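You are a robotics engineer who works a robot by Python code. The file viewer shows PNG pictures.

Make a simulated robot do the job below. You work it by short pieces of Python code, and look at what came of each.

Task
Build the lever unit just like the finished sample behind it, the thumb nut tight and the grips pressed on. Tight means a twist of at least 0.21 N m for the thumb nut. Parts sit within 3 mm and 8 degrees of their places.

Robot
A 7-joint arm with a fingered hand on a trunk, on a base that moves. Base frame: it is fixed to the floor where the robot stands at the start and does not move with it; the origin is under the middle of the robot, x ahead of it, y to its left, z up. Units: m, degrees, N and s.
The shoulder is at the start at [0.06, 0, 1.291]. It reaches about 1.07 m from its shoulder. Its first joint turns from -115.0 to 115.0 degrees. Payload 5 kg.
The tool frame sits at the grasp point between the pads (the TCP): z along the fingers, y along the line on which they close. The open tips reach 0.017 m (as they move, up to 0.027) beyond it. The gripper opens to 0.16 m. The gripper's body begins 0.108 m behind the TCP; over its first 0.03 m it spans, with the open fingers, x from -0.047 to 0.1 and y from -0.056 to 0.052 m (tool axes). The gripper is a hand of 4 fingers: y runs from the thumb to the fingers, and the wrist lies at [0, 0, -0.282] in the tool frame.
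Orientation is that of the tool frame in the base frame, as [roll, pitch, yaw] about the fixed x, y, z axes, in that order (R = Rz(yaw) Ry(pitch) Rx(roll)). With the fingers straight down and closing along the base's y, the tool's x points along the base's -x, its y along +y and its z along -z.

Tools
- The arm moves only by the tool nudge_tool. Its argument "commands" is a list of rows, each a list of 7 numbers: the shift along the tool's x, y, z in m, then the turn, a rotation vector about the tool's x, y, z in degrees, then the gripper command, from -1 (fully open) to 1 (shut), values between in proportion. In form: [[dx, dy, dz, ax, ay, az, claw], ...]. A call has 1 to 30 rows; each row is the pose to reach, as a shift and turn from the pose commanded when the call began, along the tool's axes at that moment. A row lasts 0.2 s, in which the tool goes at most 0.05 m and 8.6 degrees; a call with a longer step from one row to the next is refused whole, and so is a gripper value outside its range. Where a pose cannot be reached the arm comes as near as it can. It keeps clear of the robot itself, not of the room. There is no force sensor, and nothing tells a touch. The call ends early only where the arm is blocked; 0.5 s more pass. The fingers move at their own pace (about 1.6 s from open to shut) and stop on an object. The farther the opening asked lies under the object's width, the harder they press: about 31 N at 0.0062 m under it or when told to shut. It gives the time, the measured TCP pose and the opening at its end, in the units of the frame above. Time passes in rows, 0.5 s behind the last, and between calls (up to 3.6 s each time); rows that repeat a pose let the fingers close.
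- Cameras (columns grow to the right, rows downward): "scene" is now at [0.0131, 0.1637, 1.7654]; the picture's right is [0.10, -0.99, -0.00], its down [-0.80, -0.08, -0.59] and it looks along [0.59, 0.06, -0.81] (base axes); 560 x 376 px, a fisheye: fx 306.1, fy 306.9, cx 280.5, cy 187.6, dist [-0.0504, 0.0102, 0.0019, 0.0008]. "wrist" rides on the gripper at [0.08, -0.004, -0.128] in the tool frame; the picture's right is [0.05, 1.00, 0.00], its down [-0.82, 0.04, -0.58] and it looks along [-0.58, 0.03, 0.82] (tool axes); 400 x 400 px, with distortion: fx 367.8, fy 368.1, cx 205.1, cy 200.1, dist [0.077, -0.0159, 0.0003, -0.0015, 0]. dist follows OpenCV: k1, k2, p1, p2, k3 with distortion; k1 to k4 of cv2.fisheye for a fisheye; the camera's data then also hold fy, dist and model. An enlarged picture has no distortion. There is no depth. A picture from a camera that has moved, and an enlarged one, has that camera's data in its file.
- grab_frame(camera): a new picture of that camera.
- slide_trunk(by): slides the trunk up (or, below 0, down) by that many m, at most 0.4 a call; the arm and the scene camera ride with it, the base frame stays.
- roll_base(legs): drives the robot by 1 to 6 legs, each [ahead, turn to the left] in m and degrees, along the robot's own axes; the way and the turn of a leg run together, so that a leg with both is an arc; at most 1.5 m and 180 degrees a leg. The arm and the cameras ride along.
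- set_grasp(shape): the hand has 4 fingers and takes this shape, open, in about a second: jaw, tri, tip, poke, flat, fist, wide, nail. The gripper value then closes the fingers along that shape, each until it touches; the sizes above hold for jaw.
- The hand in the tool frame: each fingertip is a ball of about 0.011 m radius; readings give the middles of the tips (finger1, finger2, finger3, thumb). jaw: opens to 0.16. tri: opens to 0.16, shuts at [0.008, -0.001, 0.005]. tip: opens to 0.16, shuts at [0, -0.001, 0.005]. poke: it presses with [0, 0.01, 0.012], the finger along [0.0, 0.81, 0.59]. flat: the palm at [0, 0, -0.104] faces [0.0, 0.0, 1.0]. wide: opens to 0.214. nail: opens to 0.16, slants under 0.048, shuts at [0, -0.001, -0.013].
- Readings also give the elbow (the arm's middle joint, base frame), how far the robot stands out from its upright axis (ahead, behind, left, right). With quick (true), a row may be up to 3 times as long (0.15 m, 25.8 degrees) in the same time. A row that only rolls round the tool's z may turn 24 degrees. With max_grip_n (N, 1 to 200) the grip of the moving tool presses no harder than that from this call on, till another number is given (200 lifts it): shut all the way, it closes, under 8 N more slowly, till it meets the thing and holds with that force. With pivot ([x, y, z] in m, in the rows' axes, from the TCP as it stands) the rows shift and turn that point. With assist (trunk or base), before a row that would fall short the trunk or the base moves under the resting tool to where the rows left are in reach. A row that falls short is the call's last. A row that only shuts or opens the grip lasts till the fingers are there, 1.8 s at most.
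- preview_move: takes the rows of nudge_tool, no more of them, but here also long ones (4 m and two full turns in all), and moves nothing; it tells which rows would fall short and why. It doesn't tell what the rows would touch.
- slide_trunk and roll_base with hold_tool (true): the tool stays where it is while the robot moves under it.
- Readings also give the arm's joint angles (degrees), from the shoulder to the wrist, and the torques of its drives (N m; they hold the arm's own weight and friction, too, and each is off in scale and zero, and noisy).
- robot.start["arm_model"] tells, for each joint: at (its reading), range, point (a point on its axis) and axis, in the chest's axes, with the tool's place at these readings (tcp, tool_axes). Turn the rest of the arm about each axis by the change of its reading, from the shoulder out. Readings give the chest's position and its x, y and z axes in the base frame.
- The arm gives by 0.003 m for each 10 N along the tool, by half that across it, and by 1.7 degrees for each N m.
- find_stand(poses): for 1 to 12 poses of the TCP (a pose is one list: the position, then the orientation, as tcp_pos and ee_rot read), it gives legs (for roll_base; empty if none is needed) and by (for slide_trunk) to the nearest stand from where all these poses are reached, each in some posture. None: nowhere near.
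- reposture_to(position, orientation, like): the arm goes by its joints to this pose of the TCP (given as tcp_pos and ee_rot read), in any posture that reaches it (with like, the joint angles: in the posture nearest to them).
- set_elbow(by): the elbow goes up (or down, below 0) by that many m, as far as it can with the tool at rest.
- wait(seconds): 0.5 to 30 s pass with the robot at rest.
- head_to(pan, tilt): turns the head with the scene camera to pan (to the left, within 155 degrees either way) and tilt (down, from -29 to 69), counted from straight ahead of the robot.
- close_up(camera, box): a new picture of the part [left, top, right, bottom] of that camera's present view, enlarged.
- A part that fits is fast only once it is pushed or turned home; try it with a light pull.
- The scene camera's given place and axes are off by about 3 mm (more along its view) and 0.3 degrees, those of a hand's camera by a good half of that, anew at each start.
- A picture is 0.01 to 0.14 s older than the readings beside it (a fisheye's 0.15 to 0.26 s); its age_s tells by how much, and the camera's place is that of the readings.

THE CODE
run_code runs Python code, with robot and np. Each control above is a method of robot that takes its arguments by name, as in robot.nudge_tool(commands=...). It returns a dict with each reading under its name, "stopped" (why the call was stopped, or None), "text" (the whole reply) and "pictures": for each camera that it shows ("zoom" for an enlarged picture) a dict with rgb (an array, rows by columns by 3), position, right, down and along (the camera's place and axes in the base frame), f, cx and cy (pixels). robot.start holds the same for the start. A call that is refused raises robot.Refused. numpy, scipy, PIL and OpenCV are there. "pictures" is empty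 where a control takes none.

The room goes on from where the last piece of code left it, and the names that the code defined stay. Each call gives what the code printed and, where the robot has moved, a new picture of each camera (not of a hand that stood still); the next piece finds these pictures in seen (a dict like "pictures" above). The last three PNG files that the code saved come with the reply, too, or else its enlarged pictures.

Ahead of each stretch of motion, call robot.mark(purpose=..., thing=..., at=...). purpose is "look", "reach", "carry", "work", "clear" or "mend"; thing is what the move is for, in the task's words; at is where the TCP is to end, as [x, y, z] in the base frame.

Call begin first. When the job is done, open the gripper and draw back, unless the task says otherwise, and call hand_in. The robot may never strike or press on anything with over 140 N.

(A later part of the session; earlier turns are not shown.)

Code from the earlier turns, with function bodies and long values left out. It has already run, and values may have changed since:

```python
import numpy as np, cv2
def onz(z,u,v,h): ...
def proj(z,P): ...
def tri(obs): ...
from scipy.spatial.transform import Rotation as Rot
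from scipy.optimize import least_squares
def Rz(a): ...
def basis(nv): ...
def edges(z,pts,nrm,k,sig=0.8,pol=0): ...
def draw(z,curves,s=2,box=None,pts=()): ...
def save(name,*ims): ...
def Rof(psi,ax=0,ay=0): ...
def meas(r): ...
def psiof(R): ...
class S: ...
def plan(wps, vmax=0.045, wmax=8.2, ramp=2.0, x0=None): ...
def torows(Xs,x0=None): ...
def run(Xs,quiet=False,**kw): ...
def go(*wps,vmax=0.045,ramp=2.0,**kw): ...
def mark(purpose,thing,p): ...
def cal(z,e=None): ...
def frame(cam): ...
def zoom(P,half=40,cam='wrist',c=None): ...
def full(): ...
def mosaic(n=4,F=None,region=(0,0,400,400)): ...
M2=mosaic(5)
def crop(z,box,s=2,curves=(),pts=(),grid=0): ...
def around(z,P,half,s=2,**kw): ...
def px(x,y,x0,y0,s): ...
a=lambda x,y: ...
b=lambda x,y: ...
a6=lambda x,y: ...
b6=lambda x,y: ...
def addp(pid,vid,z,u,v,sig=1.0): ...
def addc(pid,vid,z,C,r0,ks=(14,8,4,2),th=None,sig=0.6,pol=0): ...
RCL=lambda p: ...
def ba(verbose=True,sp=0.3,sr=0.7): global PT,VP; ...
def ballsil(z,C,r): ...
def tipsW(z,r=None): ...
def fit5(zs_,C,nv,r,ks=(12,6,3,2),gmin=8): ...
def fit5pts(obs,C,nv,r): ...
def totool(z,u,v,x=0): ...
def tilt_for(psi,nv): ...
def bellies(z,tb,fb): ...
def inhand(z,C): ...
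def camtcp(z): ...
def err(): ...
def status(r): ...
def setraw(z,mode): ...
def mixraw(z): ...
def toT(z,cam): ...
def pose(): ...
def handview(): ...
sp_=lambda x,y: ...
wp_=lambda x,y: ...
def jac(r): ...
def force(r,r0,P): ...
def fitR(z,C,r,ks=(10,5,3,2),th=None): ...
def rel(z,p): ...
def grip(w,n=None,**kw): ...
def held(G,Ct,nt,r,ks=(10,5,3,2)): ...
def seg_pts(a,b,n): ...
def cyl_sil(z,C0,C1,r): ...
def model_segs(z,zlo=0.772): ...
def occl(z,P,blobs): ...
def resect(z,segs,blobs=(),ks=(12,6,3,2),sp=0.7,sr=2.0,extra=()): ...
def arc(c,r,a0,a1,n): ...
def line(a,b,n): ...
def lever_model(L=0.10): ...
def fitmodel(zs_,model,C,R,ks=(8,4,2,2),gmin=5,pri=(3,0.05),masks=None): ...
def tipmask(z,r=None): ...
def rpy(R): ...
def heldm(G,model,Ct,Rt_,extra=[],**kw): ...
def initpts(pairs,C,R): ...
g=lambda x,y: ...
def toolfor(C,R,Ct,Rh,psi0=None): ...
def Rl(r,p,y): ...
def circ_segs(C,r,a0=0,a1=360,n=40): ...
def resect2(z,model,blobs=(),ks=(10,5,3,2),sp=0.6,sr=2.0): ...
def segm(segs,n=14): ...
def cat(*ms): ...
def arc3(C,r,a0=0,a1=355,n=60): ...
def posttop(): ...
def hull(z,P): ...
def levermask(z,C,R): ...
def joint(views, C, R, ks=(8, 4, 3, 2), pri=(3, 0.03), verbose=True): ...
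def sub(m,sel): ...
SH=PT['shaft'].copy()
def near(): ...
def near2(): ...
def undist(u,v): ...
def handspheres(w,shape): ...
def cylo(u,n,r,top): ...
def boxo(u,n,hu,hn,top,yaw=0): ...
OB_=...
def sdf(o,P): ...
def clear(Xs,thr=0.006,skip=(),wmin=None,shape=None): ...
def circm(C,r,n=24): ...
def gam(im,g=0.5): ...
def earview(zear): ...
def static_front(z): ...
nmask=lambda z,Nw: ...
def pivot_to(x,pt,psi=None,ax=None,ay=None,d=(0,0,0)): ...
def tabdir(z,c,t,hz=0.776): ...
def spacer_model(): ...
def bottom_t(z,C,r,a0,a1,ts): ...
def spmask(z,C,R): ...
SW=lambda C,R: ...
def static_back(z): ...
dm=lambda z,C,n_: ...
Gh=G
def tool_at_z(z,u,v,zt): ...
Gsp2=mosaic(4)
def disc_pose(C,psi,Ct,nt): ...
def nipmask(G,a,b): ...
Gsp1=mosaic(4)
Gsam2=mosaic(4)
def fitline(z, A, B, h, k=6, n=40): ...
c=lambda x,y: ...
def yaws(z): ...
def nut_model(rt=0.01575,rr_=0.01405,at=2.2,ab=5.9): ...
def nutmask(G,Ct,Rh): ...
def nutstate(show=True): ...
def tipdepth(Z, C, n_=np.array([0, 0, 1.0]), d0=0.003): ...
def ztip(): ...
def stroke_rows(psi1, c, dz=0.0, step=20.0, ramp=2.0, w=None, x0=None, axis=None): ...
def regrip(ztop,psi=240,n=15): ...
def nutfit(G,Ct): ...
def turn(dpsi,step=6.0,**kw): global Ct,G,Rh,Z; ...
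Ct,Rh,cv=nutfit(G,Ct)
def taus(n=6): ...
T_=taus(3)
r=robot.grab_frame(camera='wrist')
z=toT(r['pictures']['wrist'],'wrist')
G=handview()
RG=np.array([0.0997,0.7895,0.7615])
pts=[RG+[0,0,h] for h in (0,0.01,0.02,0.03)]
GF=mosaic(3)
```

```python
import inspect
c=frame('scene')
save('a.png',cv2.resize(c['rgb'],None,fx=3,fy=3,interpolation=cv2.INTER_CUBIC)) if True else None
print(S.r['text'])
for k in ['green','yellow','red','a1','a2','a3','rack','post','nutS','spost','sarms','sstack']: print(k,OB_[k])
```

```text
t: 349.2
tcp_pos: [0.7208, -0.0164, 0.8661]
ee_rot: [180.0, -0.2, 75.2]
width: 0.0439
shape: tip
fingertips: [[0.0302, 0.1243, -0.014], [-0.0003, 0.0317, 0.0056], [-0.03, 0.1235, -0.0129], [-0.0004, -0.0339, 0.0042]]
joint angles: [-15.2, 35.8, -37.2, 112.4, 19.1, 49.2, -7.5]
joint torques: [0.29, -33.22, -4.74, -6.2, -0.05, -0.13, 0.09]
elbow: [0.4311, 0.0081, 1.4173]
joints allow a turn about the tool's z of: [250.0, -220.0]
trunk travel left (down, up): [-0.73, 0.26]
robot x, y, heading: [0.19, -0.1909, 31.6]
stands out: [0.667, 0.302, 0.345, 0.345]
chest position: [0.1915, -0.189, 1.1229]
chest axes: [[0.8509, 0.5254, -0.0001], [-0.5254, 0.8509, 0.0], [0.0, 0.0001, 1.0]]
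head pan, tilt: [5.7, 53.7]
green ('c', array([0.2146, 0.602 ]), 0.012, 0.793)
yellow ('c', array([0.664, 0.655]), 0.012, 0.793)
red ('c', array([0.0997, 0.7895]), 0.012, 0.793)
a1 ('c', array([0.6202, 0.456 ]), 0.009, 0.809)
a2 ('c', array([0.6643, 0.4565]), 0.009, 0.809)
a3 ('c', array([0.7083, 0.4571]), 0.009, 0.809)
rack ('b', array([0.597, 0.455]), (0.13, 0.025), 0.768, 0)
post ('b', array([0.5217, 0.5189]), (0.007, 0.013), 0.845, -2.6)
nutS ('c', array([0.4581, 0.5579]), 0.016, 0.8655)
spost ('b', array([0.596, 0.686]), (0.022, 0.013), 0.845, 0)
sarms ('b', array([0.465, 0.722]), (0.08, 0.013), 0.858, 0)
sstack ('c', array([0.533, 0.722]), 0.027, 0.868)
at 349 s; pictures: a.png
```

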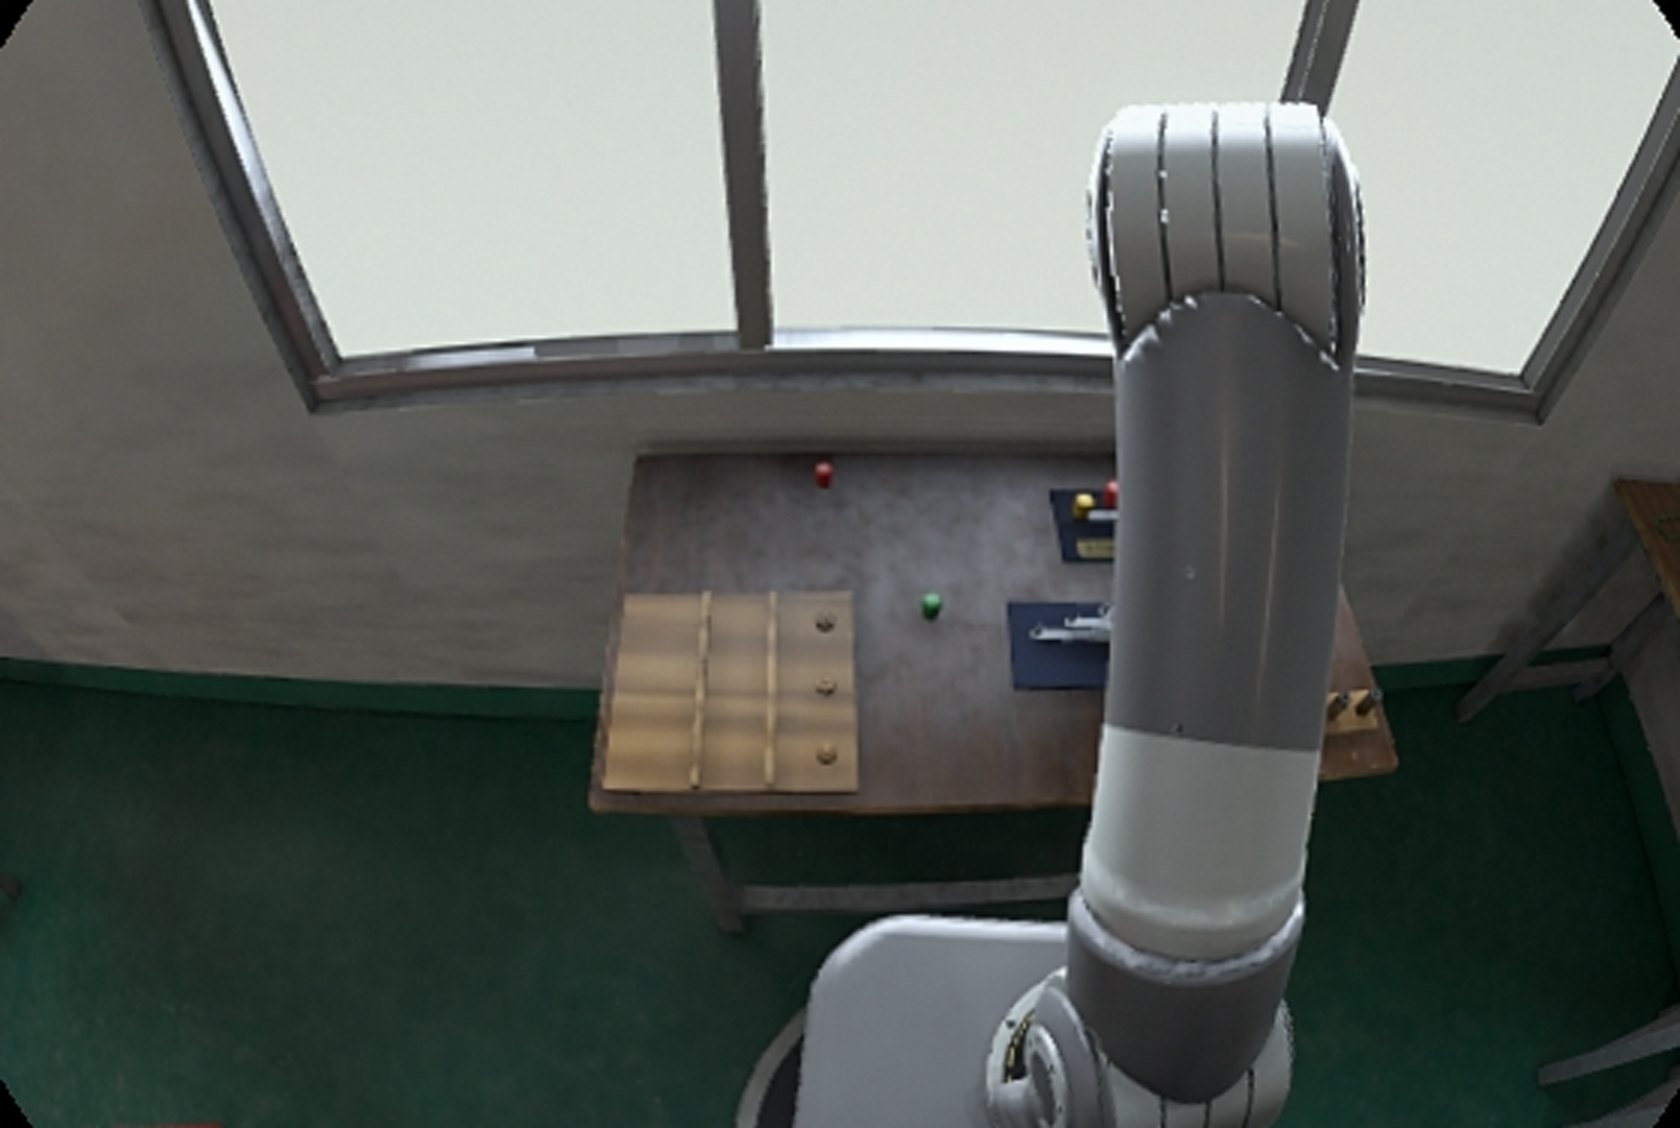

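```python
views={k:v for k,v in globals().items() if isinstance(v,dict) and 'rgb' in v and 'position' in v and 'cx' in v}
def vis(P,minres=0.6):
    out=[]
    for k,z in views.items():
        try:
            q=np.array(P)-z['position']; w=q@z['along']
            if w<0.02: continue
            u,v=proj(z,P); H,Wd=z['rgb'].shape[:2]
            if 10<u<Wd-10 and 10<v<H-10: out.append((k,round(z['f']/w/1000,2),np.round(z['position'],3).tolist()))
        except Exception as e: pass
    return sorted([o for o in out if o[1]>minres],key=lambda o:-o[1])
for nm,P in dict(yellow=(0.664,0.655,0.775),red=(0.1,0.788,0.775),green=(0.2146,0.602,0.775),syel=(0.398,0.727,0.79)).items():
    print(nm,vis(P)[:10])
```

```text
yellow [('Gsam2', np.float64(3.85), [0.425, 0.484, 1.019]), ('M2', np.float64(3.49), [0.291, 0.513, 1.06]), ('Gh', np.float64(3.38), [0.337, 0.554, 1.011]), ('Gh3', np.float64(3.38), [0.334, 0.558, 1.009])]
red [('Gsp2', np.float64(6.09), [0.093, 0.635, 0.941]), ('Gsp1', np.float64(5.0), [0.321, 0.737, 0.941]), ('za', np.float64(1.92), [0.107, 0.064, 1.593]), ('znu', np.float64(1.92), [0.107, 0.064, 1.593])]
green [('N1', np.float64(4.04), [-0.084, 0.516, 0.963]), ('Gls', np.float64(3.27), [-0.084, 0.589, 0.943]), ('M1', np.float64(3.13), [0.7, 0.494, 1.07]), ('za', np.float64(2.13), [0.107, 0.064, 1.593]), ('zc', np.float64(2.13), [0.107, 0.064, 1.593]), ('zc3', np.float64(1.85), [0.107, 0.065, 1.594])]
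syel [('M2', np.float64(5.01), [0.291, 0.513, 1.06]), ('Gsam2', np.float64(4.29), [0.425, 0.484, 1.019]), ('Gsam', np.float64(4.0), [0.468, 0.473, 1.011]), ('Gsp2h', np.float64(3.95), [0.474, 0.48, 1.019]), ('zu', np.float64(1.75), [0.107, 0.064, 1.593])]
at 349 s; pictures: none, as the robot has not moved
```

```python
Y=np.array((0.664,0.655,0.775)); Rr=np.array((0.1,0.788,0.775)); Gg=np.array((0.2146,0.602,0.775))
save('a.png',*[around(views[k],Y,80,3,grid=20) for k in ['Gsam2','M2','Gh','Gh3']])
save('b.png',*[around(views[k],Rr,130,3,grid=20) for k in ['Gsp2','Gsp1']])
save('c.png',around(Gsam2,(0.47,0.727,0.81),480,2,grid=50))
```

```text
at 349 s; pictures: a.png, b.png, c.png
```

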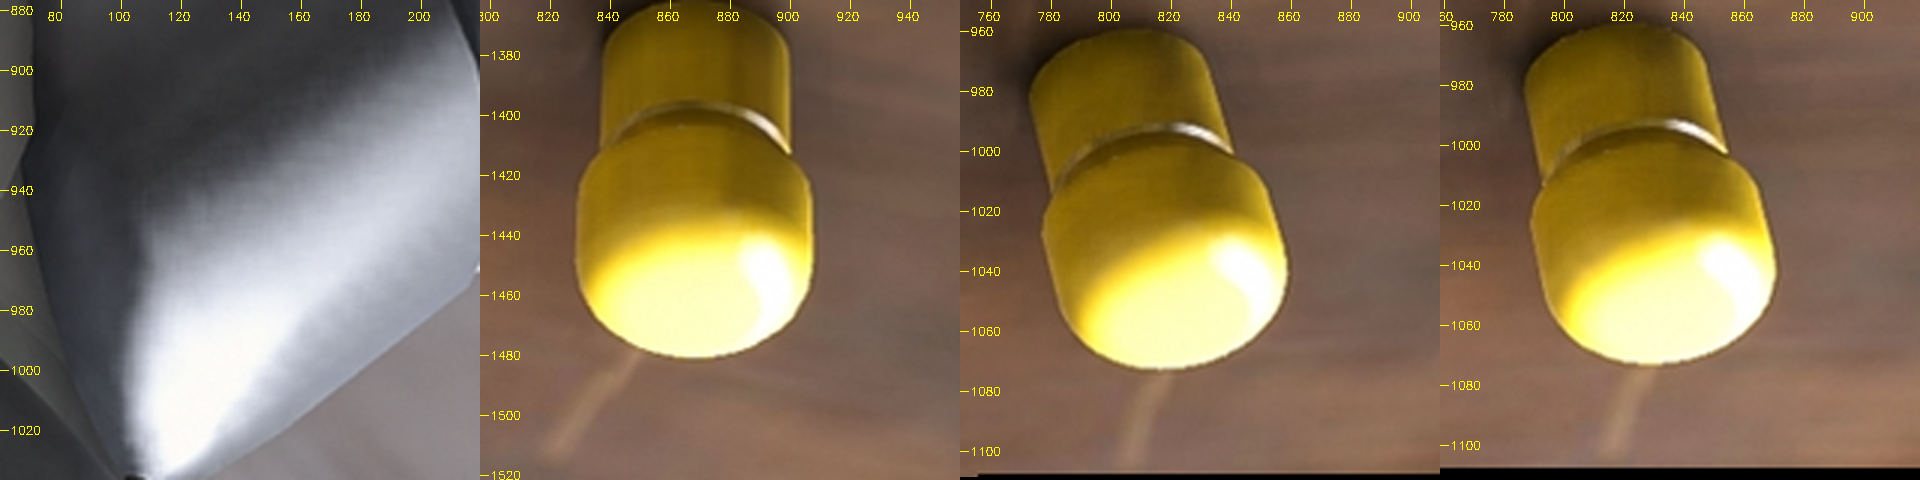

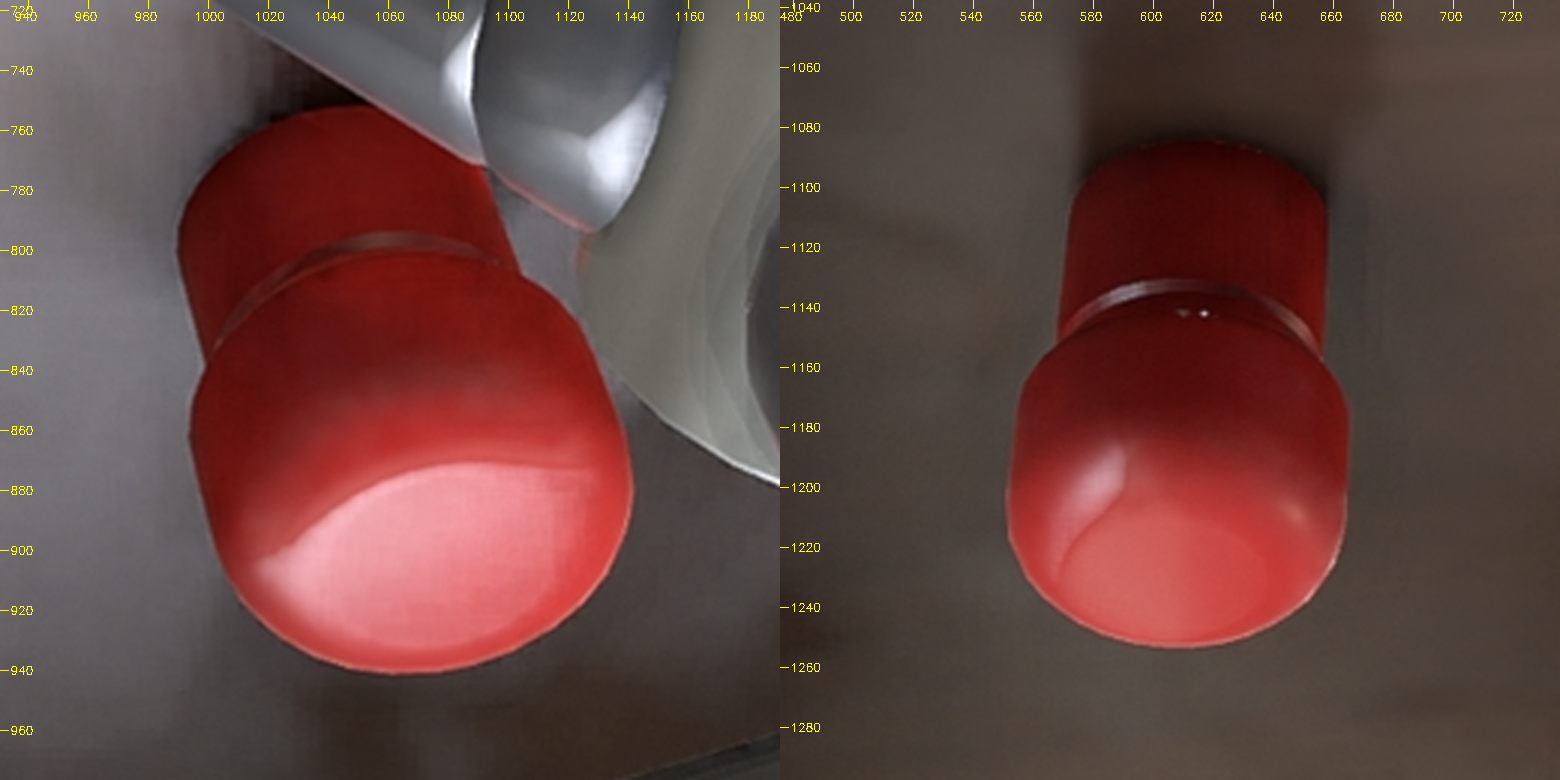

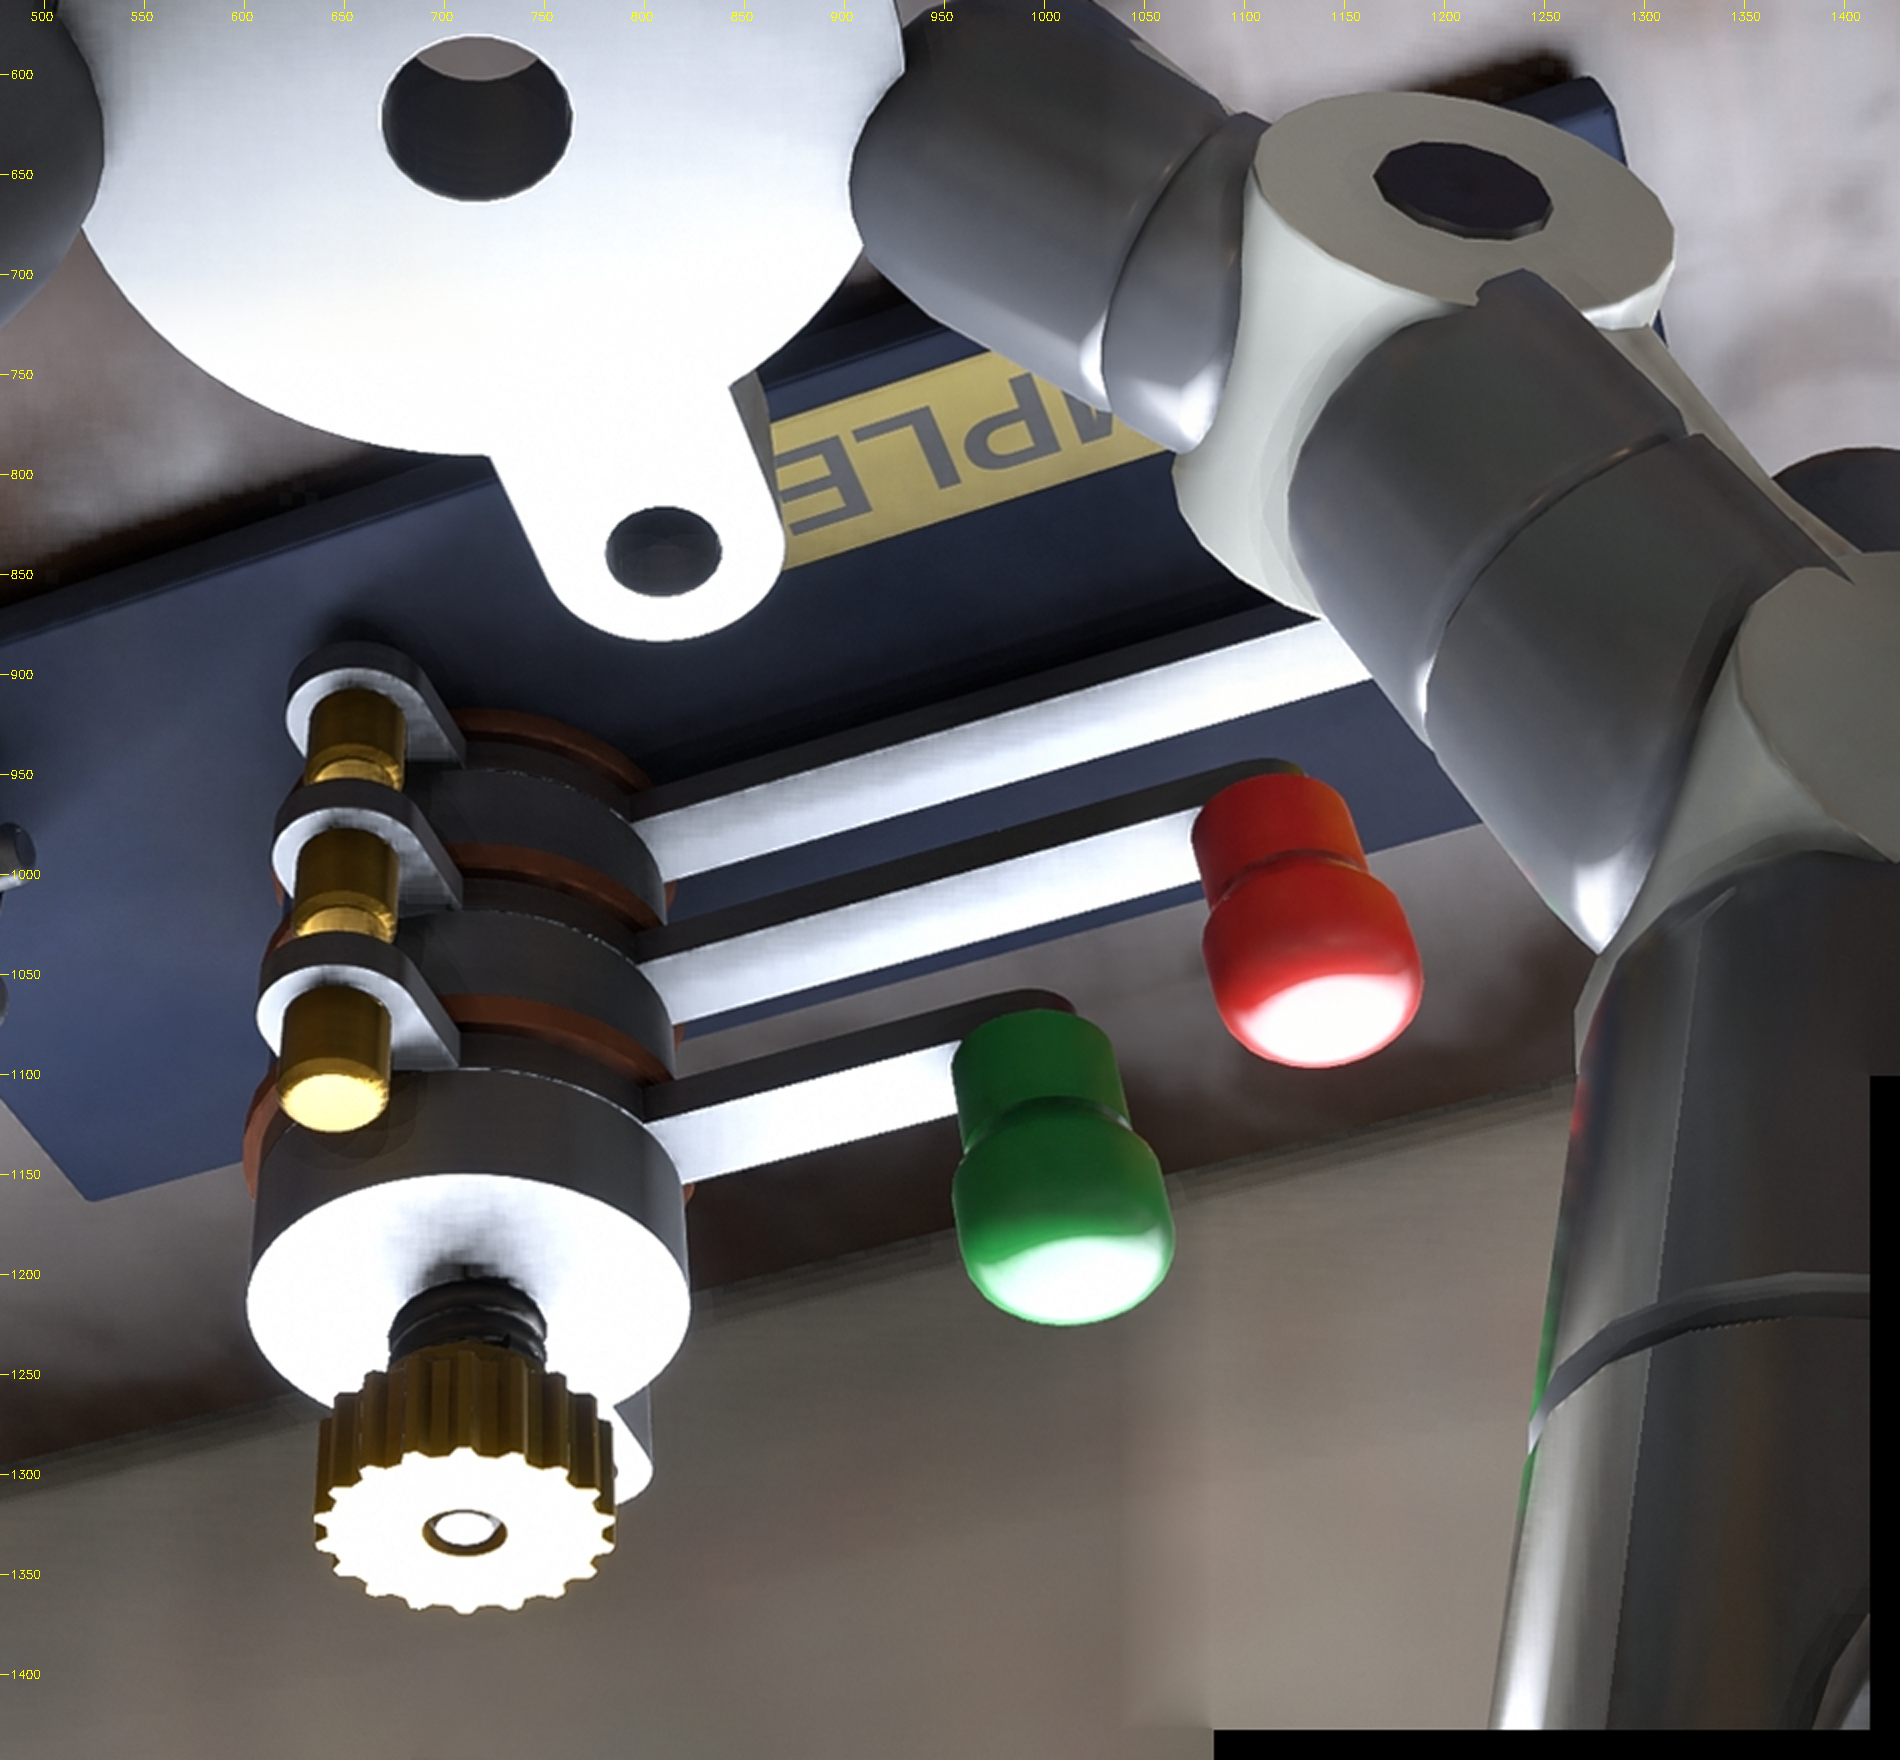

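```python
from scipy.spatial import ConvexHull
def gprof(g):
    r1,h1,r2,h2,h3,H,rt=g   # mm
    low=[(0,r1),(h1/2,r1),(h1,r1)]
    bulb=[(h1+.5,r1-.3),(h2,r2),((h2+h3)/2,r2)]+[(h3+(H-h3)*np.sin(t),rt+(r2-rt)*np.cos(t)) for t in np.linspace(0,np.pi/2,5)]
    return [np.array(low)*1e-3,np.array(bulb)*1e-3]
GP=np.array([8.8,13,11,17,24,28,7.0])
def support(z,C,nv,part,dirs):
    a,b,nv=basis(nv); th=np.linspace(0,2*np.pi,180,endpoint=False); ring=np.outer(np.cos(th),a)+np.outer(np.sin(th),b)
    P=(C+part[:,None,0,None]*nv+part[:,None,1,None]*ring[None]).reshape(-1,3); p=proj(z,P)
    return p,(p@dirs.T).max(0)
def silpts(z,C,nv,parts,step=3):
    hs=[]
    for part in parts:
        p,_=support(z,C,nv,part,np.eye(2)); hs.append(p[ConvexHull(p).vertices])
    out=[]
    for i,h in enumerate(hs):
        hh=np.vstack([h,h[:1]]); d=np.linalg.norm(np.diff(hh,axis=0),axis=1); s=np.r_[0,np.cumsum(d)]
        t=np.arange(0,s[-1],step); j=np.searchsorted(s,t,side='right')-1
        p=hh[j]+(hh[j+1]-hh[j])*((t-s[j])/d[j])[:,None]; tg=(hh[j+1]-hh[j])/d[j][:,None]; nr=np.c_[tg[:,1],-tg[:,0]]
        keep=np.ones(len(p),bool)
        for k,o in enumerate(hs):
            if k!=i: keep&=np.array([cv2.pointPolygonTest(o.astype(np.float32),(float(q[0]),float(q[1])),True)<-2 for q in p])
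        out.append((p[keep],nr[keep]))
    return out
def silfit(zs,build,x0,ks=(10,6,3,2),mask=None,gmin=5,prior=None):
    x=np.array(x0,float)
    for k in ks:
        data=[]
        for iz,z in enumerate(zs):
            C,nv,parts=build(x,iz)
            for ip,(p,nr) in enumerate(silpts(z,C,nv,parts)):
                if len(p)==0: continue
                e,g=edges(z,p,nr,k); m=g>gmin
                if mask is not None: m&=mask(z,p)
                data.append((iz,ip,e[m],nr[m]))
        def f(y):
            res=[]
            for iz,ip,e,nr in data:
                C,nv,parts=build(y,iz); res.append(support(zs[iz],C,nv,parts[ip],nr)[1]-(e*nr).sum(1))
            if prior is not None: res.append(prior(y))
            return np.concatenate(res)
        s=least_squares(f,x,loss='cauchy',f_scale=max(0.5,k/6),diff_step=None,x_scale=1.0); x=s.x
    return x,float(np.mean(np.abs(s.fun)<0.8)),len(s.fun)
def silim(z,C,nv,parts,half=130,s=3):
    u,v=proj(z,C+np.array(nv)*parts[-1][-1,0]/2); H,Wd=z['rgb'].shape[:2]
    x0,y0=max(int(u-half),0),max(int(v-half),0); im=crop(z,(u-half,v-half,u+half,v+half),s).copy()
    for p,nr in silpts(z,C,nv,parts,4):
        for q in p: cv2.circle(im,(int((q[0]-x0+.5)*s),int((q[1]-y0+.5)*s)),1,(0,255,255),-1)
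    return im
UP=np.array([0,0,1.])
zs=[Gsp1,Gsp2,M2,Gh]; P0=[(0.1,0.788)]*2+[(0.664,0.655)]*2
def b1(x,i): return np.array([P0[i][0]+x[7+2*i]*1e-3,P0[i][1]+x[8+2*i]*1e-3,0.7615]),UP,gprof(x[:7])
x=np.r_[GP,np.zeros(8)]
save('a.png',*[silim(z,*b1(x,i),half=110,s=2) for i,z in enumerate(zs)])
```

```text
at 349 s; pictures: a.png
```

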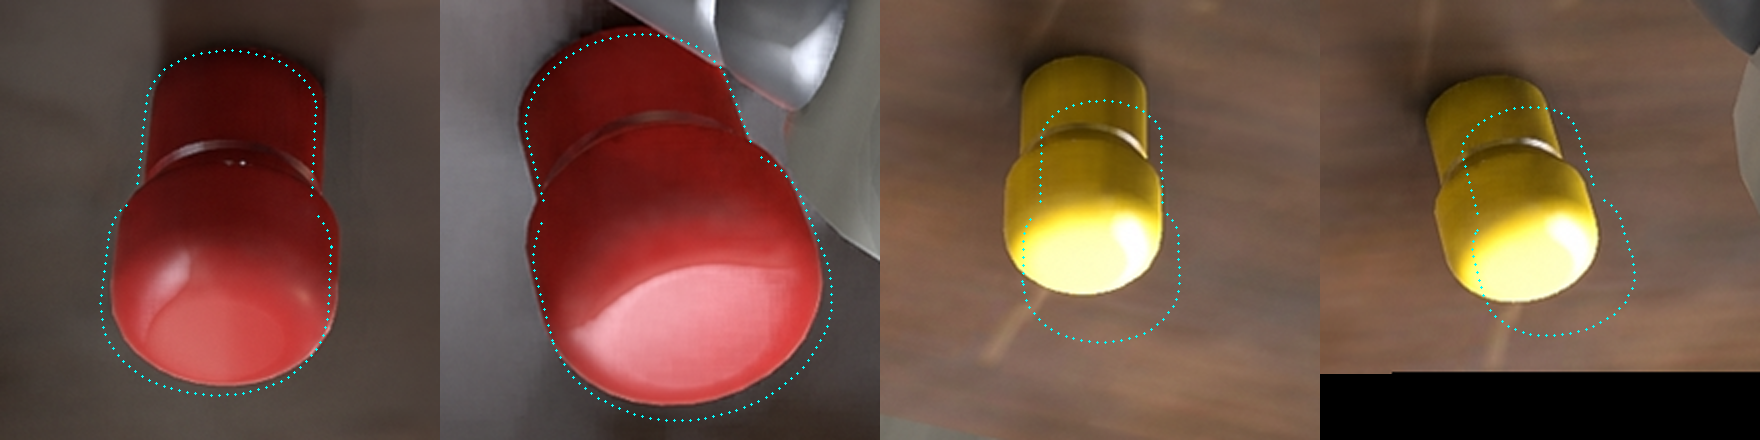

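```python
py=[onz(M2,*(proj(M2,(0.664,0.655,0.7615))+[-9,-22]),0.7615), onz(Gh,*(proj(Gh,(0.664,0.655,0.7615))+[-14,-15]),0.7615)]
print(py)
P0=[(0.1,0.788)]*2+[tuple(p[:2]) for p in py]
x,q,n=silfit(zs,b1,np.r_[GP,np.zeros(8)],ks=(12,6,3,2))
print(x.round(2),q,n); GP=x[:7].copy()
for i in range(4): print(b1(x,i)[0])
save('a.png',*[silim(z,*b1(x,i),half=110,s=2) for i,z in enumerate(zs)])
```

```text
[array([0.6555, 0.6489, 0.7615]), array([0.6565, 0.6498, 0.7615])]
[ 8.98 26.26 10.97 15.79 22.44 26.55  8.22  0.14 -0.87  0.27 -0.74  0.14
  0.14 -0.04 -0.92] 0.9980952380952381 525
[0.1001 0.7871 0.7615]
[0.1003 0.7873 0.7615]
[0.6556 0.6491 0.7615]
[0.6564 0.6489 0.7615]
at 349 s; pictures: a.png
```

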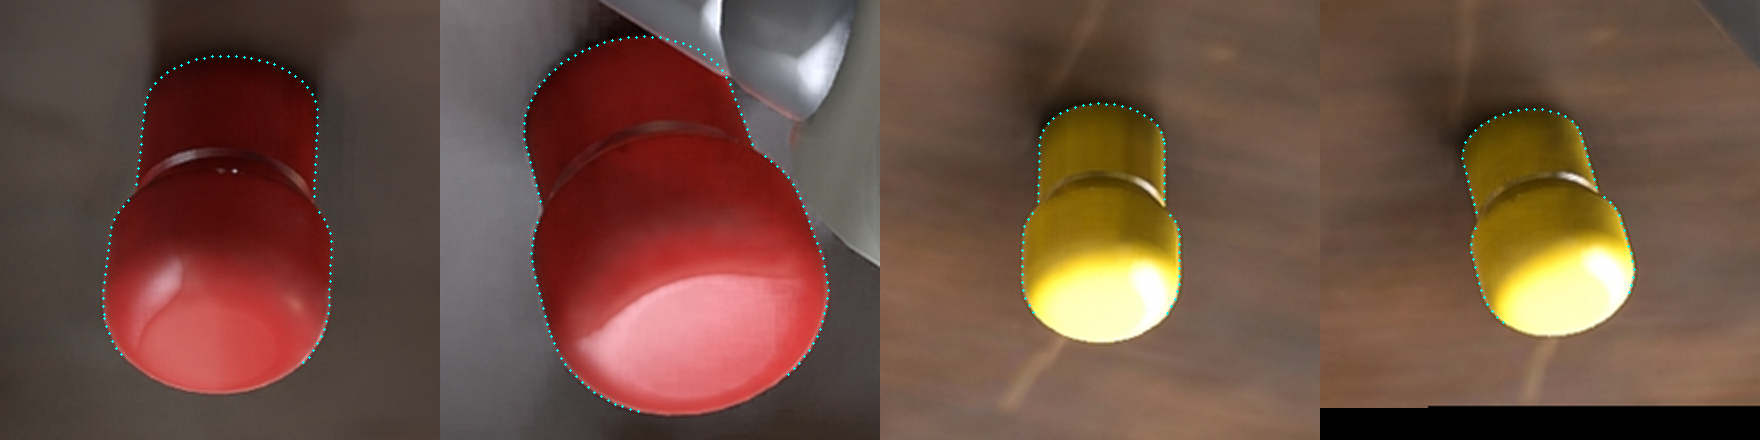

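```python
x0=x.copy(); x0[1]=12; x0[5]=27; x0[6]=7
x,q,n=silfit(zs,b1,x0,ks=(4,3,2),prior=lambda y:np.array([(y[1]-12)*20]))
print(x.round(2),q,n); GP=x[:7].copy()
ims=[silim(z,*b1(x,i),half=110,s=2) for i,z in enumerate(zs)]
save('a.png',*ims)
GR=gprof(GP)
def gfit(z,C,free_z=False,tilt=False,ks=(12,6,3,2),mask=None,nv0=UP,gmin=5):
    C=np.array(C,float); a,b,nv0=basis(nv0)
    def bd(x,i):
        nv=nv0+a*x[3]/100+b*x[4]/100
        return C+(a*x[0]+b*x[1]+nv0*x[2])*1e-3,nv/np.linalg.norm(nv),GR
    x,q,n=silfit([z],bd,np.zeros(5),ks=ks,mask=mask,gmin=gmin,prior=lambda y:np.array([y[2]*(0.01 if free_z else 100),y[3]*(0.01 if tilt else 100),y[4]*(0.01 if tilt else 100)]))
    Cc,nv,_=bd(x,0); return Cc,nv,round(q,2),n
ims=[]
for k in ['N1','Gls','M1']:
    o=gfit(views[k],(0.2146,0.602,0.7615),ks=(20,10,5,3,2)); print(k,o); ims.append(silim(views[k],o[0],o[1],GR,half=110,s=2))
save('b.png',*ims)
```

```text
[ 8.99 12.   10.97 15.8  22.36 26.83  7.79  0.12 -0.87  0.26 -0.75  0.15
  0.14 -0.02 -0.91] 0.9962335216572504 531
N1 (array([0.2144, 0.6016, 0.7615]), array([-0.,  0.,  1.]), 0.98, 130)
Gls (array([0.2137, 0.6017, 0.7615]), array([-0., -0.,  1.]), 0.97, 104)
M1 (array([0.2128, 0.6029, 0.7615]), array([0., 0., 1.]), 0.98, 102)
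at 349 s; pictures: a.png, b.png
```

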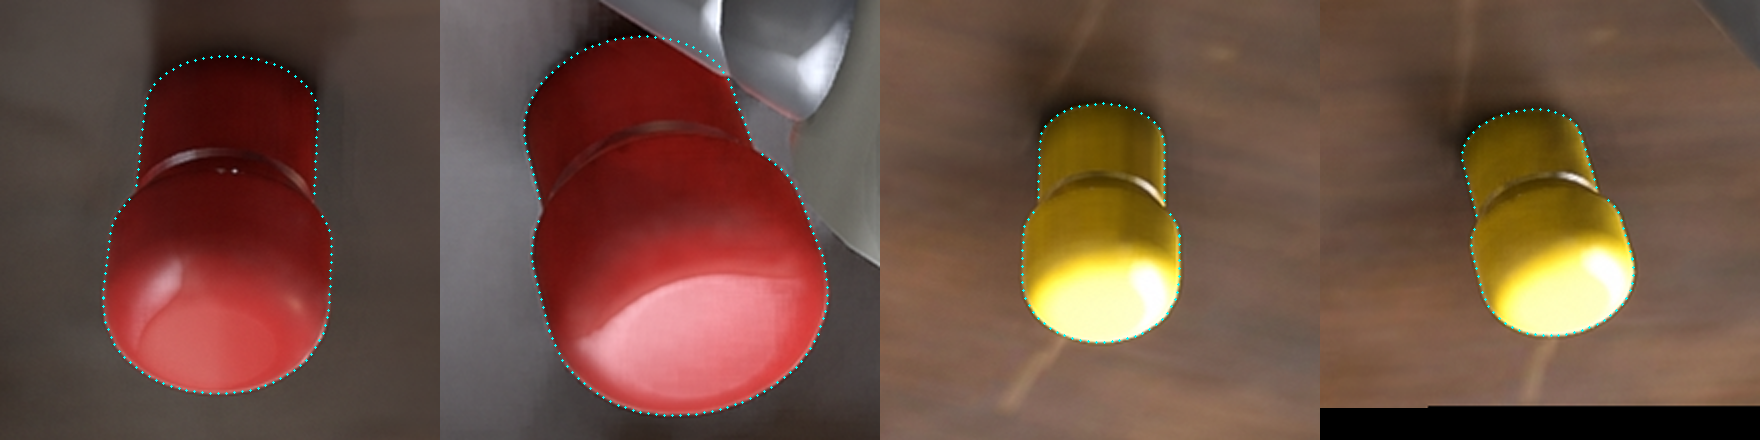

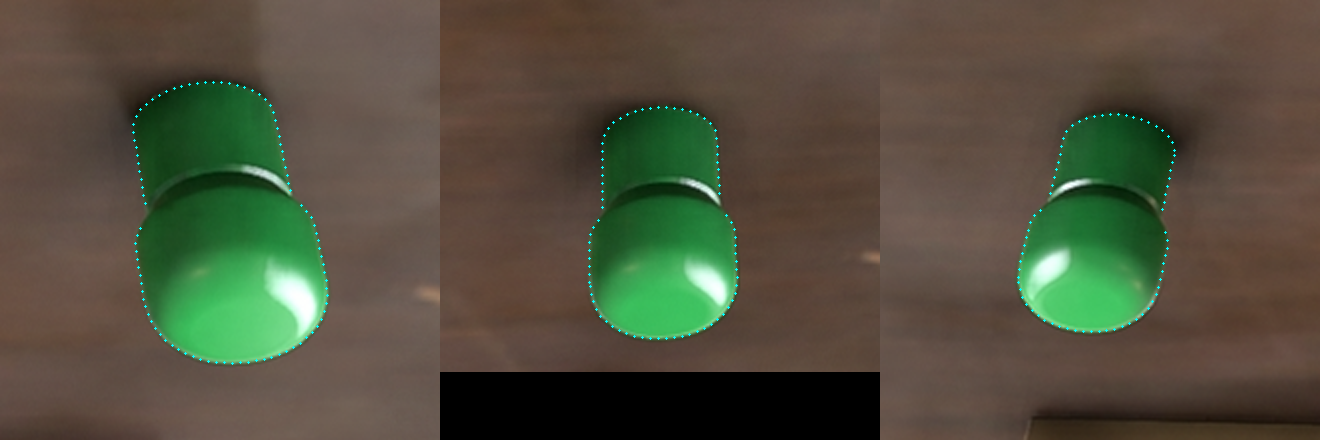

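```python
ims=[]
for nm,d,zt in [('green',0.068,0.8253),('red',0.102,0.8025),('yellow',0.135,0.779)]:
    C=np.array([0.533-d,0.7265-d*0.009,zt]); rs=[]
    for k in ['Gsam2','M2','Gsam','Gsp2h']:
        z=views[k]
        try:
            o=gfit(z,C,ks=(16,8,4,2))
            print(nm,k,o[0],o[2],o[3]); 
            if o[2]>0.75: rs.append((z,o[0])); ims.append(silim(z,o[0],o[1],GR,half=110,s=1.4))
        except Exception as e: print(nm,k,'x')
    if len(rs)>1: print(tri([(z,*proj(z,P)) for z,P in rs]))
save('a.png',*ims[:6])
```

```text
green Gsam2 [0.4646 0.7287 0.8253] 0.71 124
green M2 [0.4647 0.7278 0.8253] 0.75 158
green Gsam [0.4644 0.7301 0.8253] 0.74 101
green Gsp2h [0.4633 0.7293 0.8253] 0.84 101
red Gsam2 [0.432  0.7274 0.8025] 0.92 141
red M2 [0.4306 0.722  0.8025] 0.86 28
red Gsam [0.4318 0.7287 0.8025] 0.7 123
red Gsp2h [0.4308 0.7279 0.8025] 0.79 126
(array([0.4312, 0.7232, 0.8048]), [array([ 1.3, -5.3]), array([ 7.2, 11. ]), array([ 2. , -5.6])])
yellow Gsam2 [0.4007 0.7267 0.779 ] 0.87 23
yellow M2 [0.3995 0.7266 0.779 ] 0.93 42
yellow Gsam [0.3993 0.7279 0.779 ] 0.65 110
yellow Gsp2h [0.3985 0.7272 0.779 ] 0.62 120
(array([0.4004, 0.7283, 0.7771]), [array([ 0. , -0.9]), array([0.6, 0.9])])
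at 349 s; pictures: a.png
```

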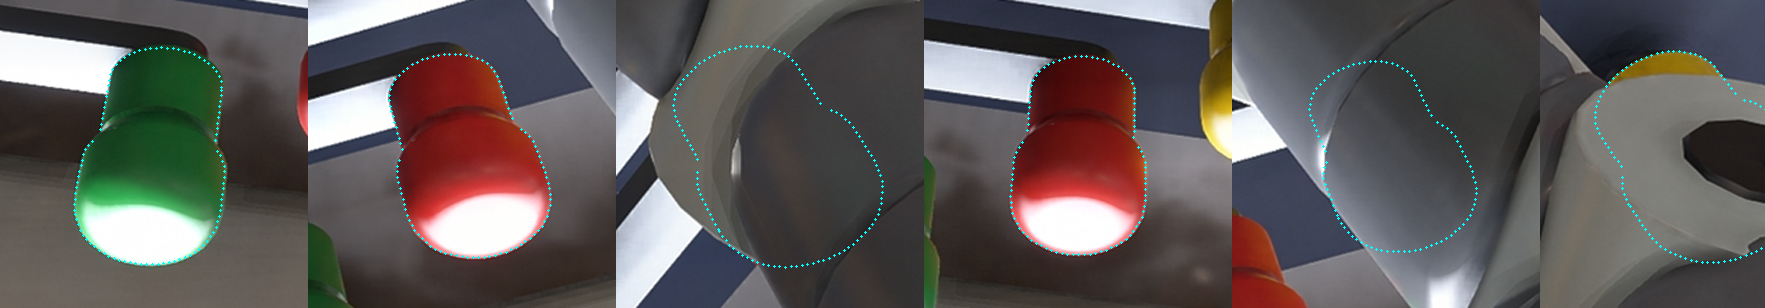

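```python
YG=np.array([0.656,0.649,0.7615]); RG=np.array([0.1002,0.7872,0.7615]); GG=np.array([0.2140,0.6017,0.7615])
OB_['yellow']=cylo(*YG[:2],0.011,0.7885); OB_['red']=cylo(*RG[:2],0.011,0.7885); OB_['green']=cylo(*GG[:2],0.011,0.7885)
print(OB_['splate'],OB_['plate'])
X=plan([dict(z=0.905,r=0.012,v=0.02),dict(u=0.63,n=0.637,z=0.895,psi=55,w=0.038,r=0.05),dict(u=YG[0],n=YG[1],z=0.82)])
clear(X,0.012); print(X.round(4))
S.sq=1; clear(np.array([*YG[:2],0.7855,55,0,0,0.022]),0.012); S.sq=0
print(robot.preview_move(commands=torows(X))['text'])
```

```text
('b', array([0.497, 0.722]), (0.122, 0.053), 0.77, 0) ('b', array([0.42 , 0.555]), (0.122, 0.053), 0.77, -2.6)
clear: {'nutS': (np.float64(3.2), 'f0', 0.0)} rows 10
[[ 0.4564  0.5579  0.8724 37.      0.      0.      0.044 ]
 [ 0.4564  0.5579  0.8858 37.      0.      0.      0.044 ]
 [ 0.4647  0.5617  0.9043 37.8516  0.      0.      0.0437]
 [ 0.5032  0.5792  0.9023 41.8512  0.      0.      0.0424]
 [ 0.5419  0.5969  0.9001 45.862   0.      0.      0.041 ]
 [ 0.5806  0.6145  0.8978 49.8729  0.      0.      0.0397]
 [ 0.618   0.6316  0.8887 53.5031  0.      0.      0.0385]
 [ 0.643   0.643   0.8576 54.9998  0.      0.      0.038 ]
 [ 0.6527  0.6475  0.8294 55.      0.      0.      0.038 ]
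 [ 0.656   0.649   0.82   55.      0.      0.      0.038 ]]
clear: {'table': (np.float64(5.5), 't0', 0.0), 'yellow': (np.float64(-2.0), 't0', 0.0)} rows 1
every row is in reach
fingertips at the last pose, as now bent (base frame): [[1.037, -0.08, 0.833], [0.947, -0.115, 0.813], [1.04, -0.14, 0.832], [0.881, -0.119, 0.815]]
at 349 s; pictures: scene, wrist
```

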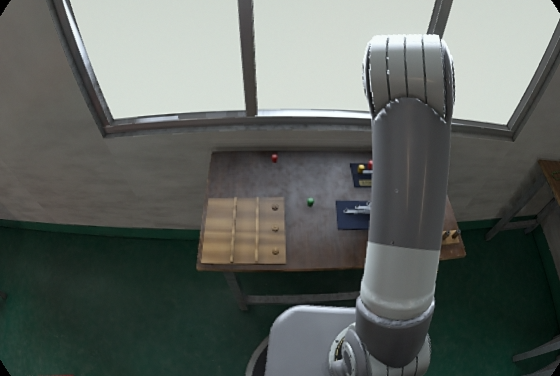

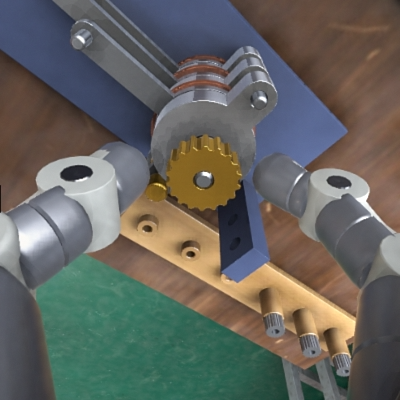

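```python
Gpost=mosaic(4)
OB_.pop('n1',None)
mark('reach','yellow grip',[*YG[:2],0.7855])
run(X)
z=zoom(YG+[0,0,0.014],45); o=gfit(z,YG); print(o, rel(z,o[0]))
Gy=mosaic(4)
save('a.png',silim(z,o[0],o[1],GR,half=200,s=2))
save('b.png',Gy['rgb'])
```

```text
mosaic 1428 1443 1328 6.6 s
t 351.7 stop None cmd [ 0.656  0.649  0.82  55.     0.     0.     0.038] 
  cam-cmd mm [-0.  -1.5 -0. ] read-cmd [ 1.1 -1.4 -2.3] deg [ 0.    0.26 -0.1 ] w 0.0382 tips [-0.0003, 0.0298, 0.0059] [-0.0008, -0.0317, 0.004] 
  q [11.5, 58.8, -28.9, 72.7, 12.1, 65.6, -34.5] tau [-0.16, -48.45, -4.56, -7.86, 0.05, -0.08, 0.13]
(array([0.6564, 0.6498, 0.762 ]), array([-0., -0.,  1.]), 1.0, 235) [0.6564 0.6506 0.762 ]
mosaic 1428 1443 1328 6.0 s
at 352 s; pictures: scene, wrist, a.png, b.png
```

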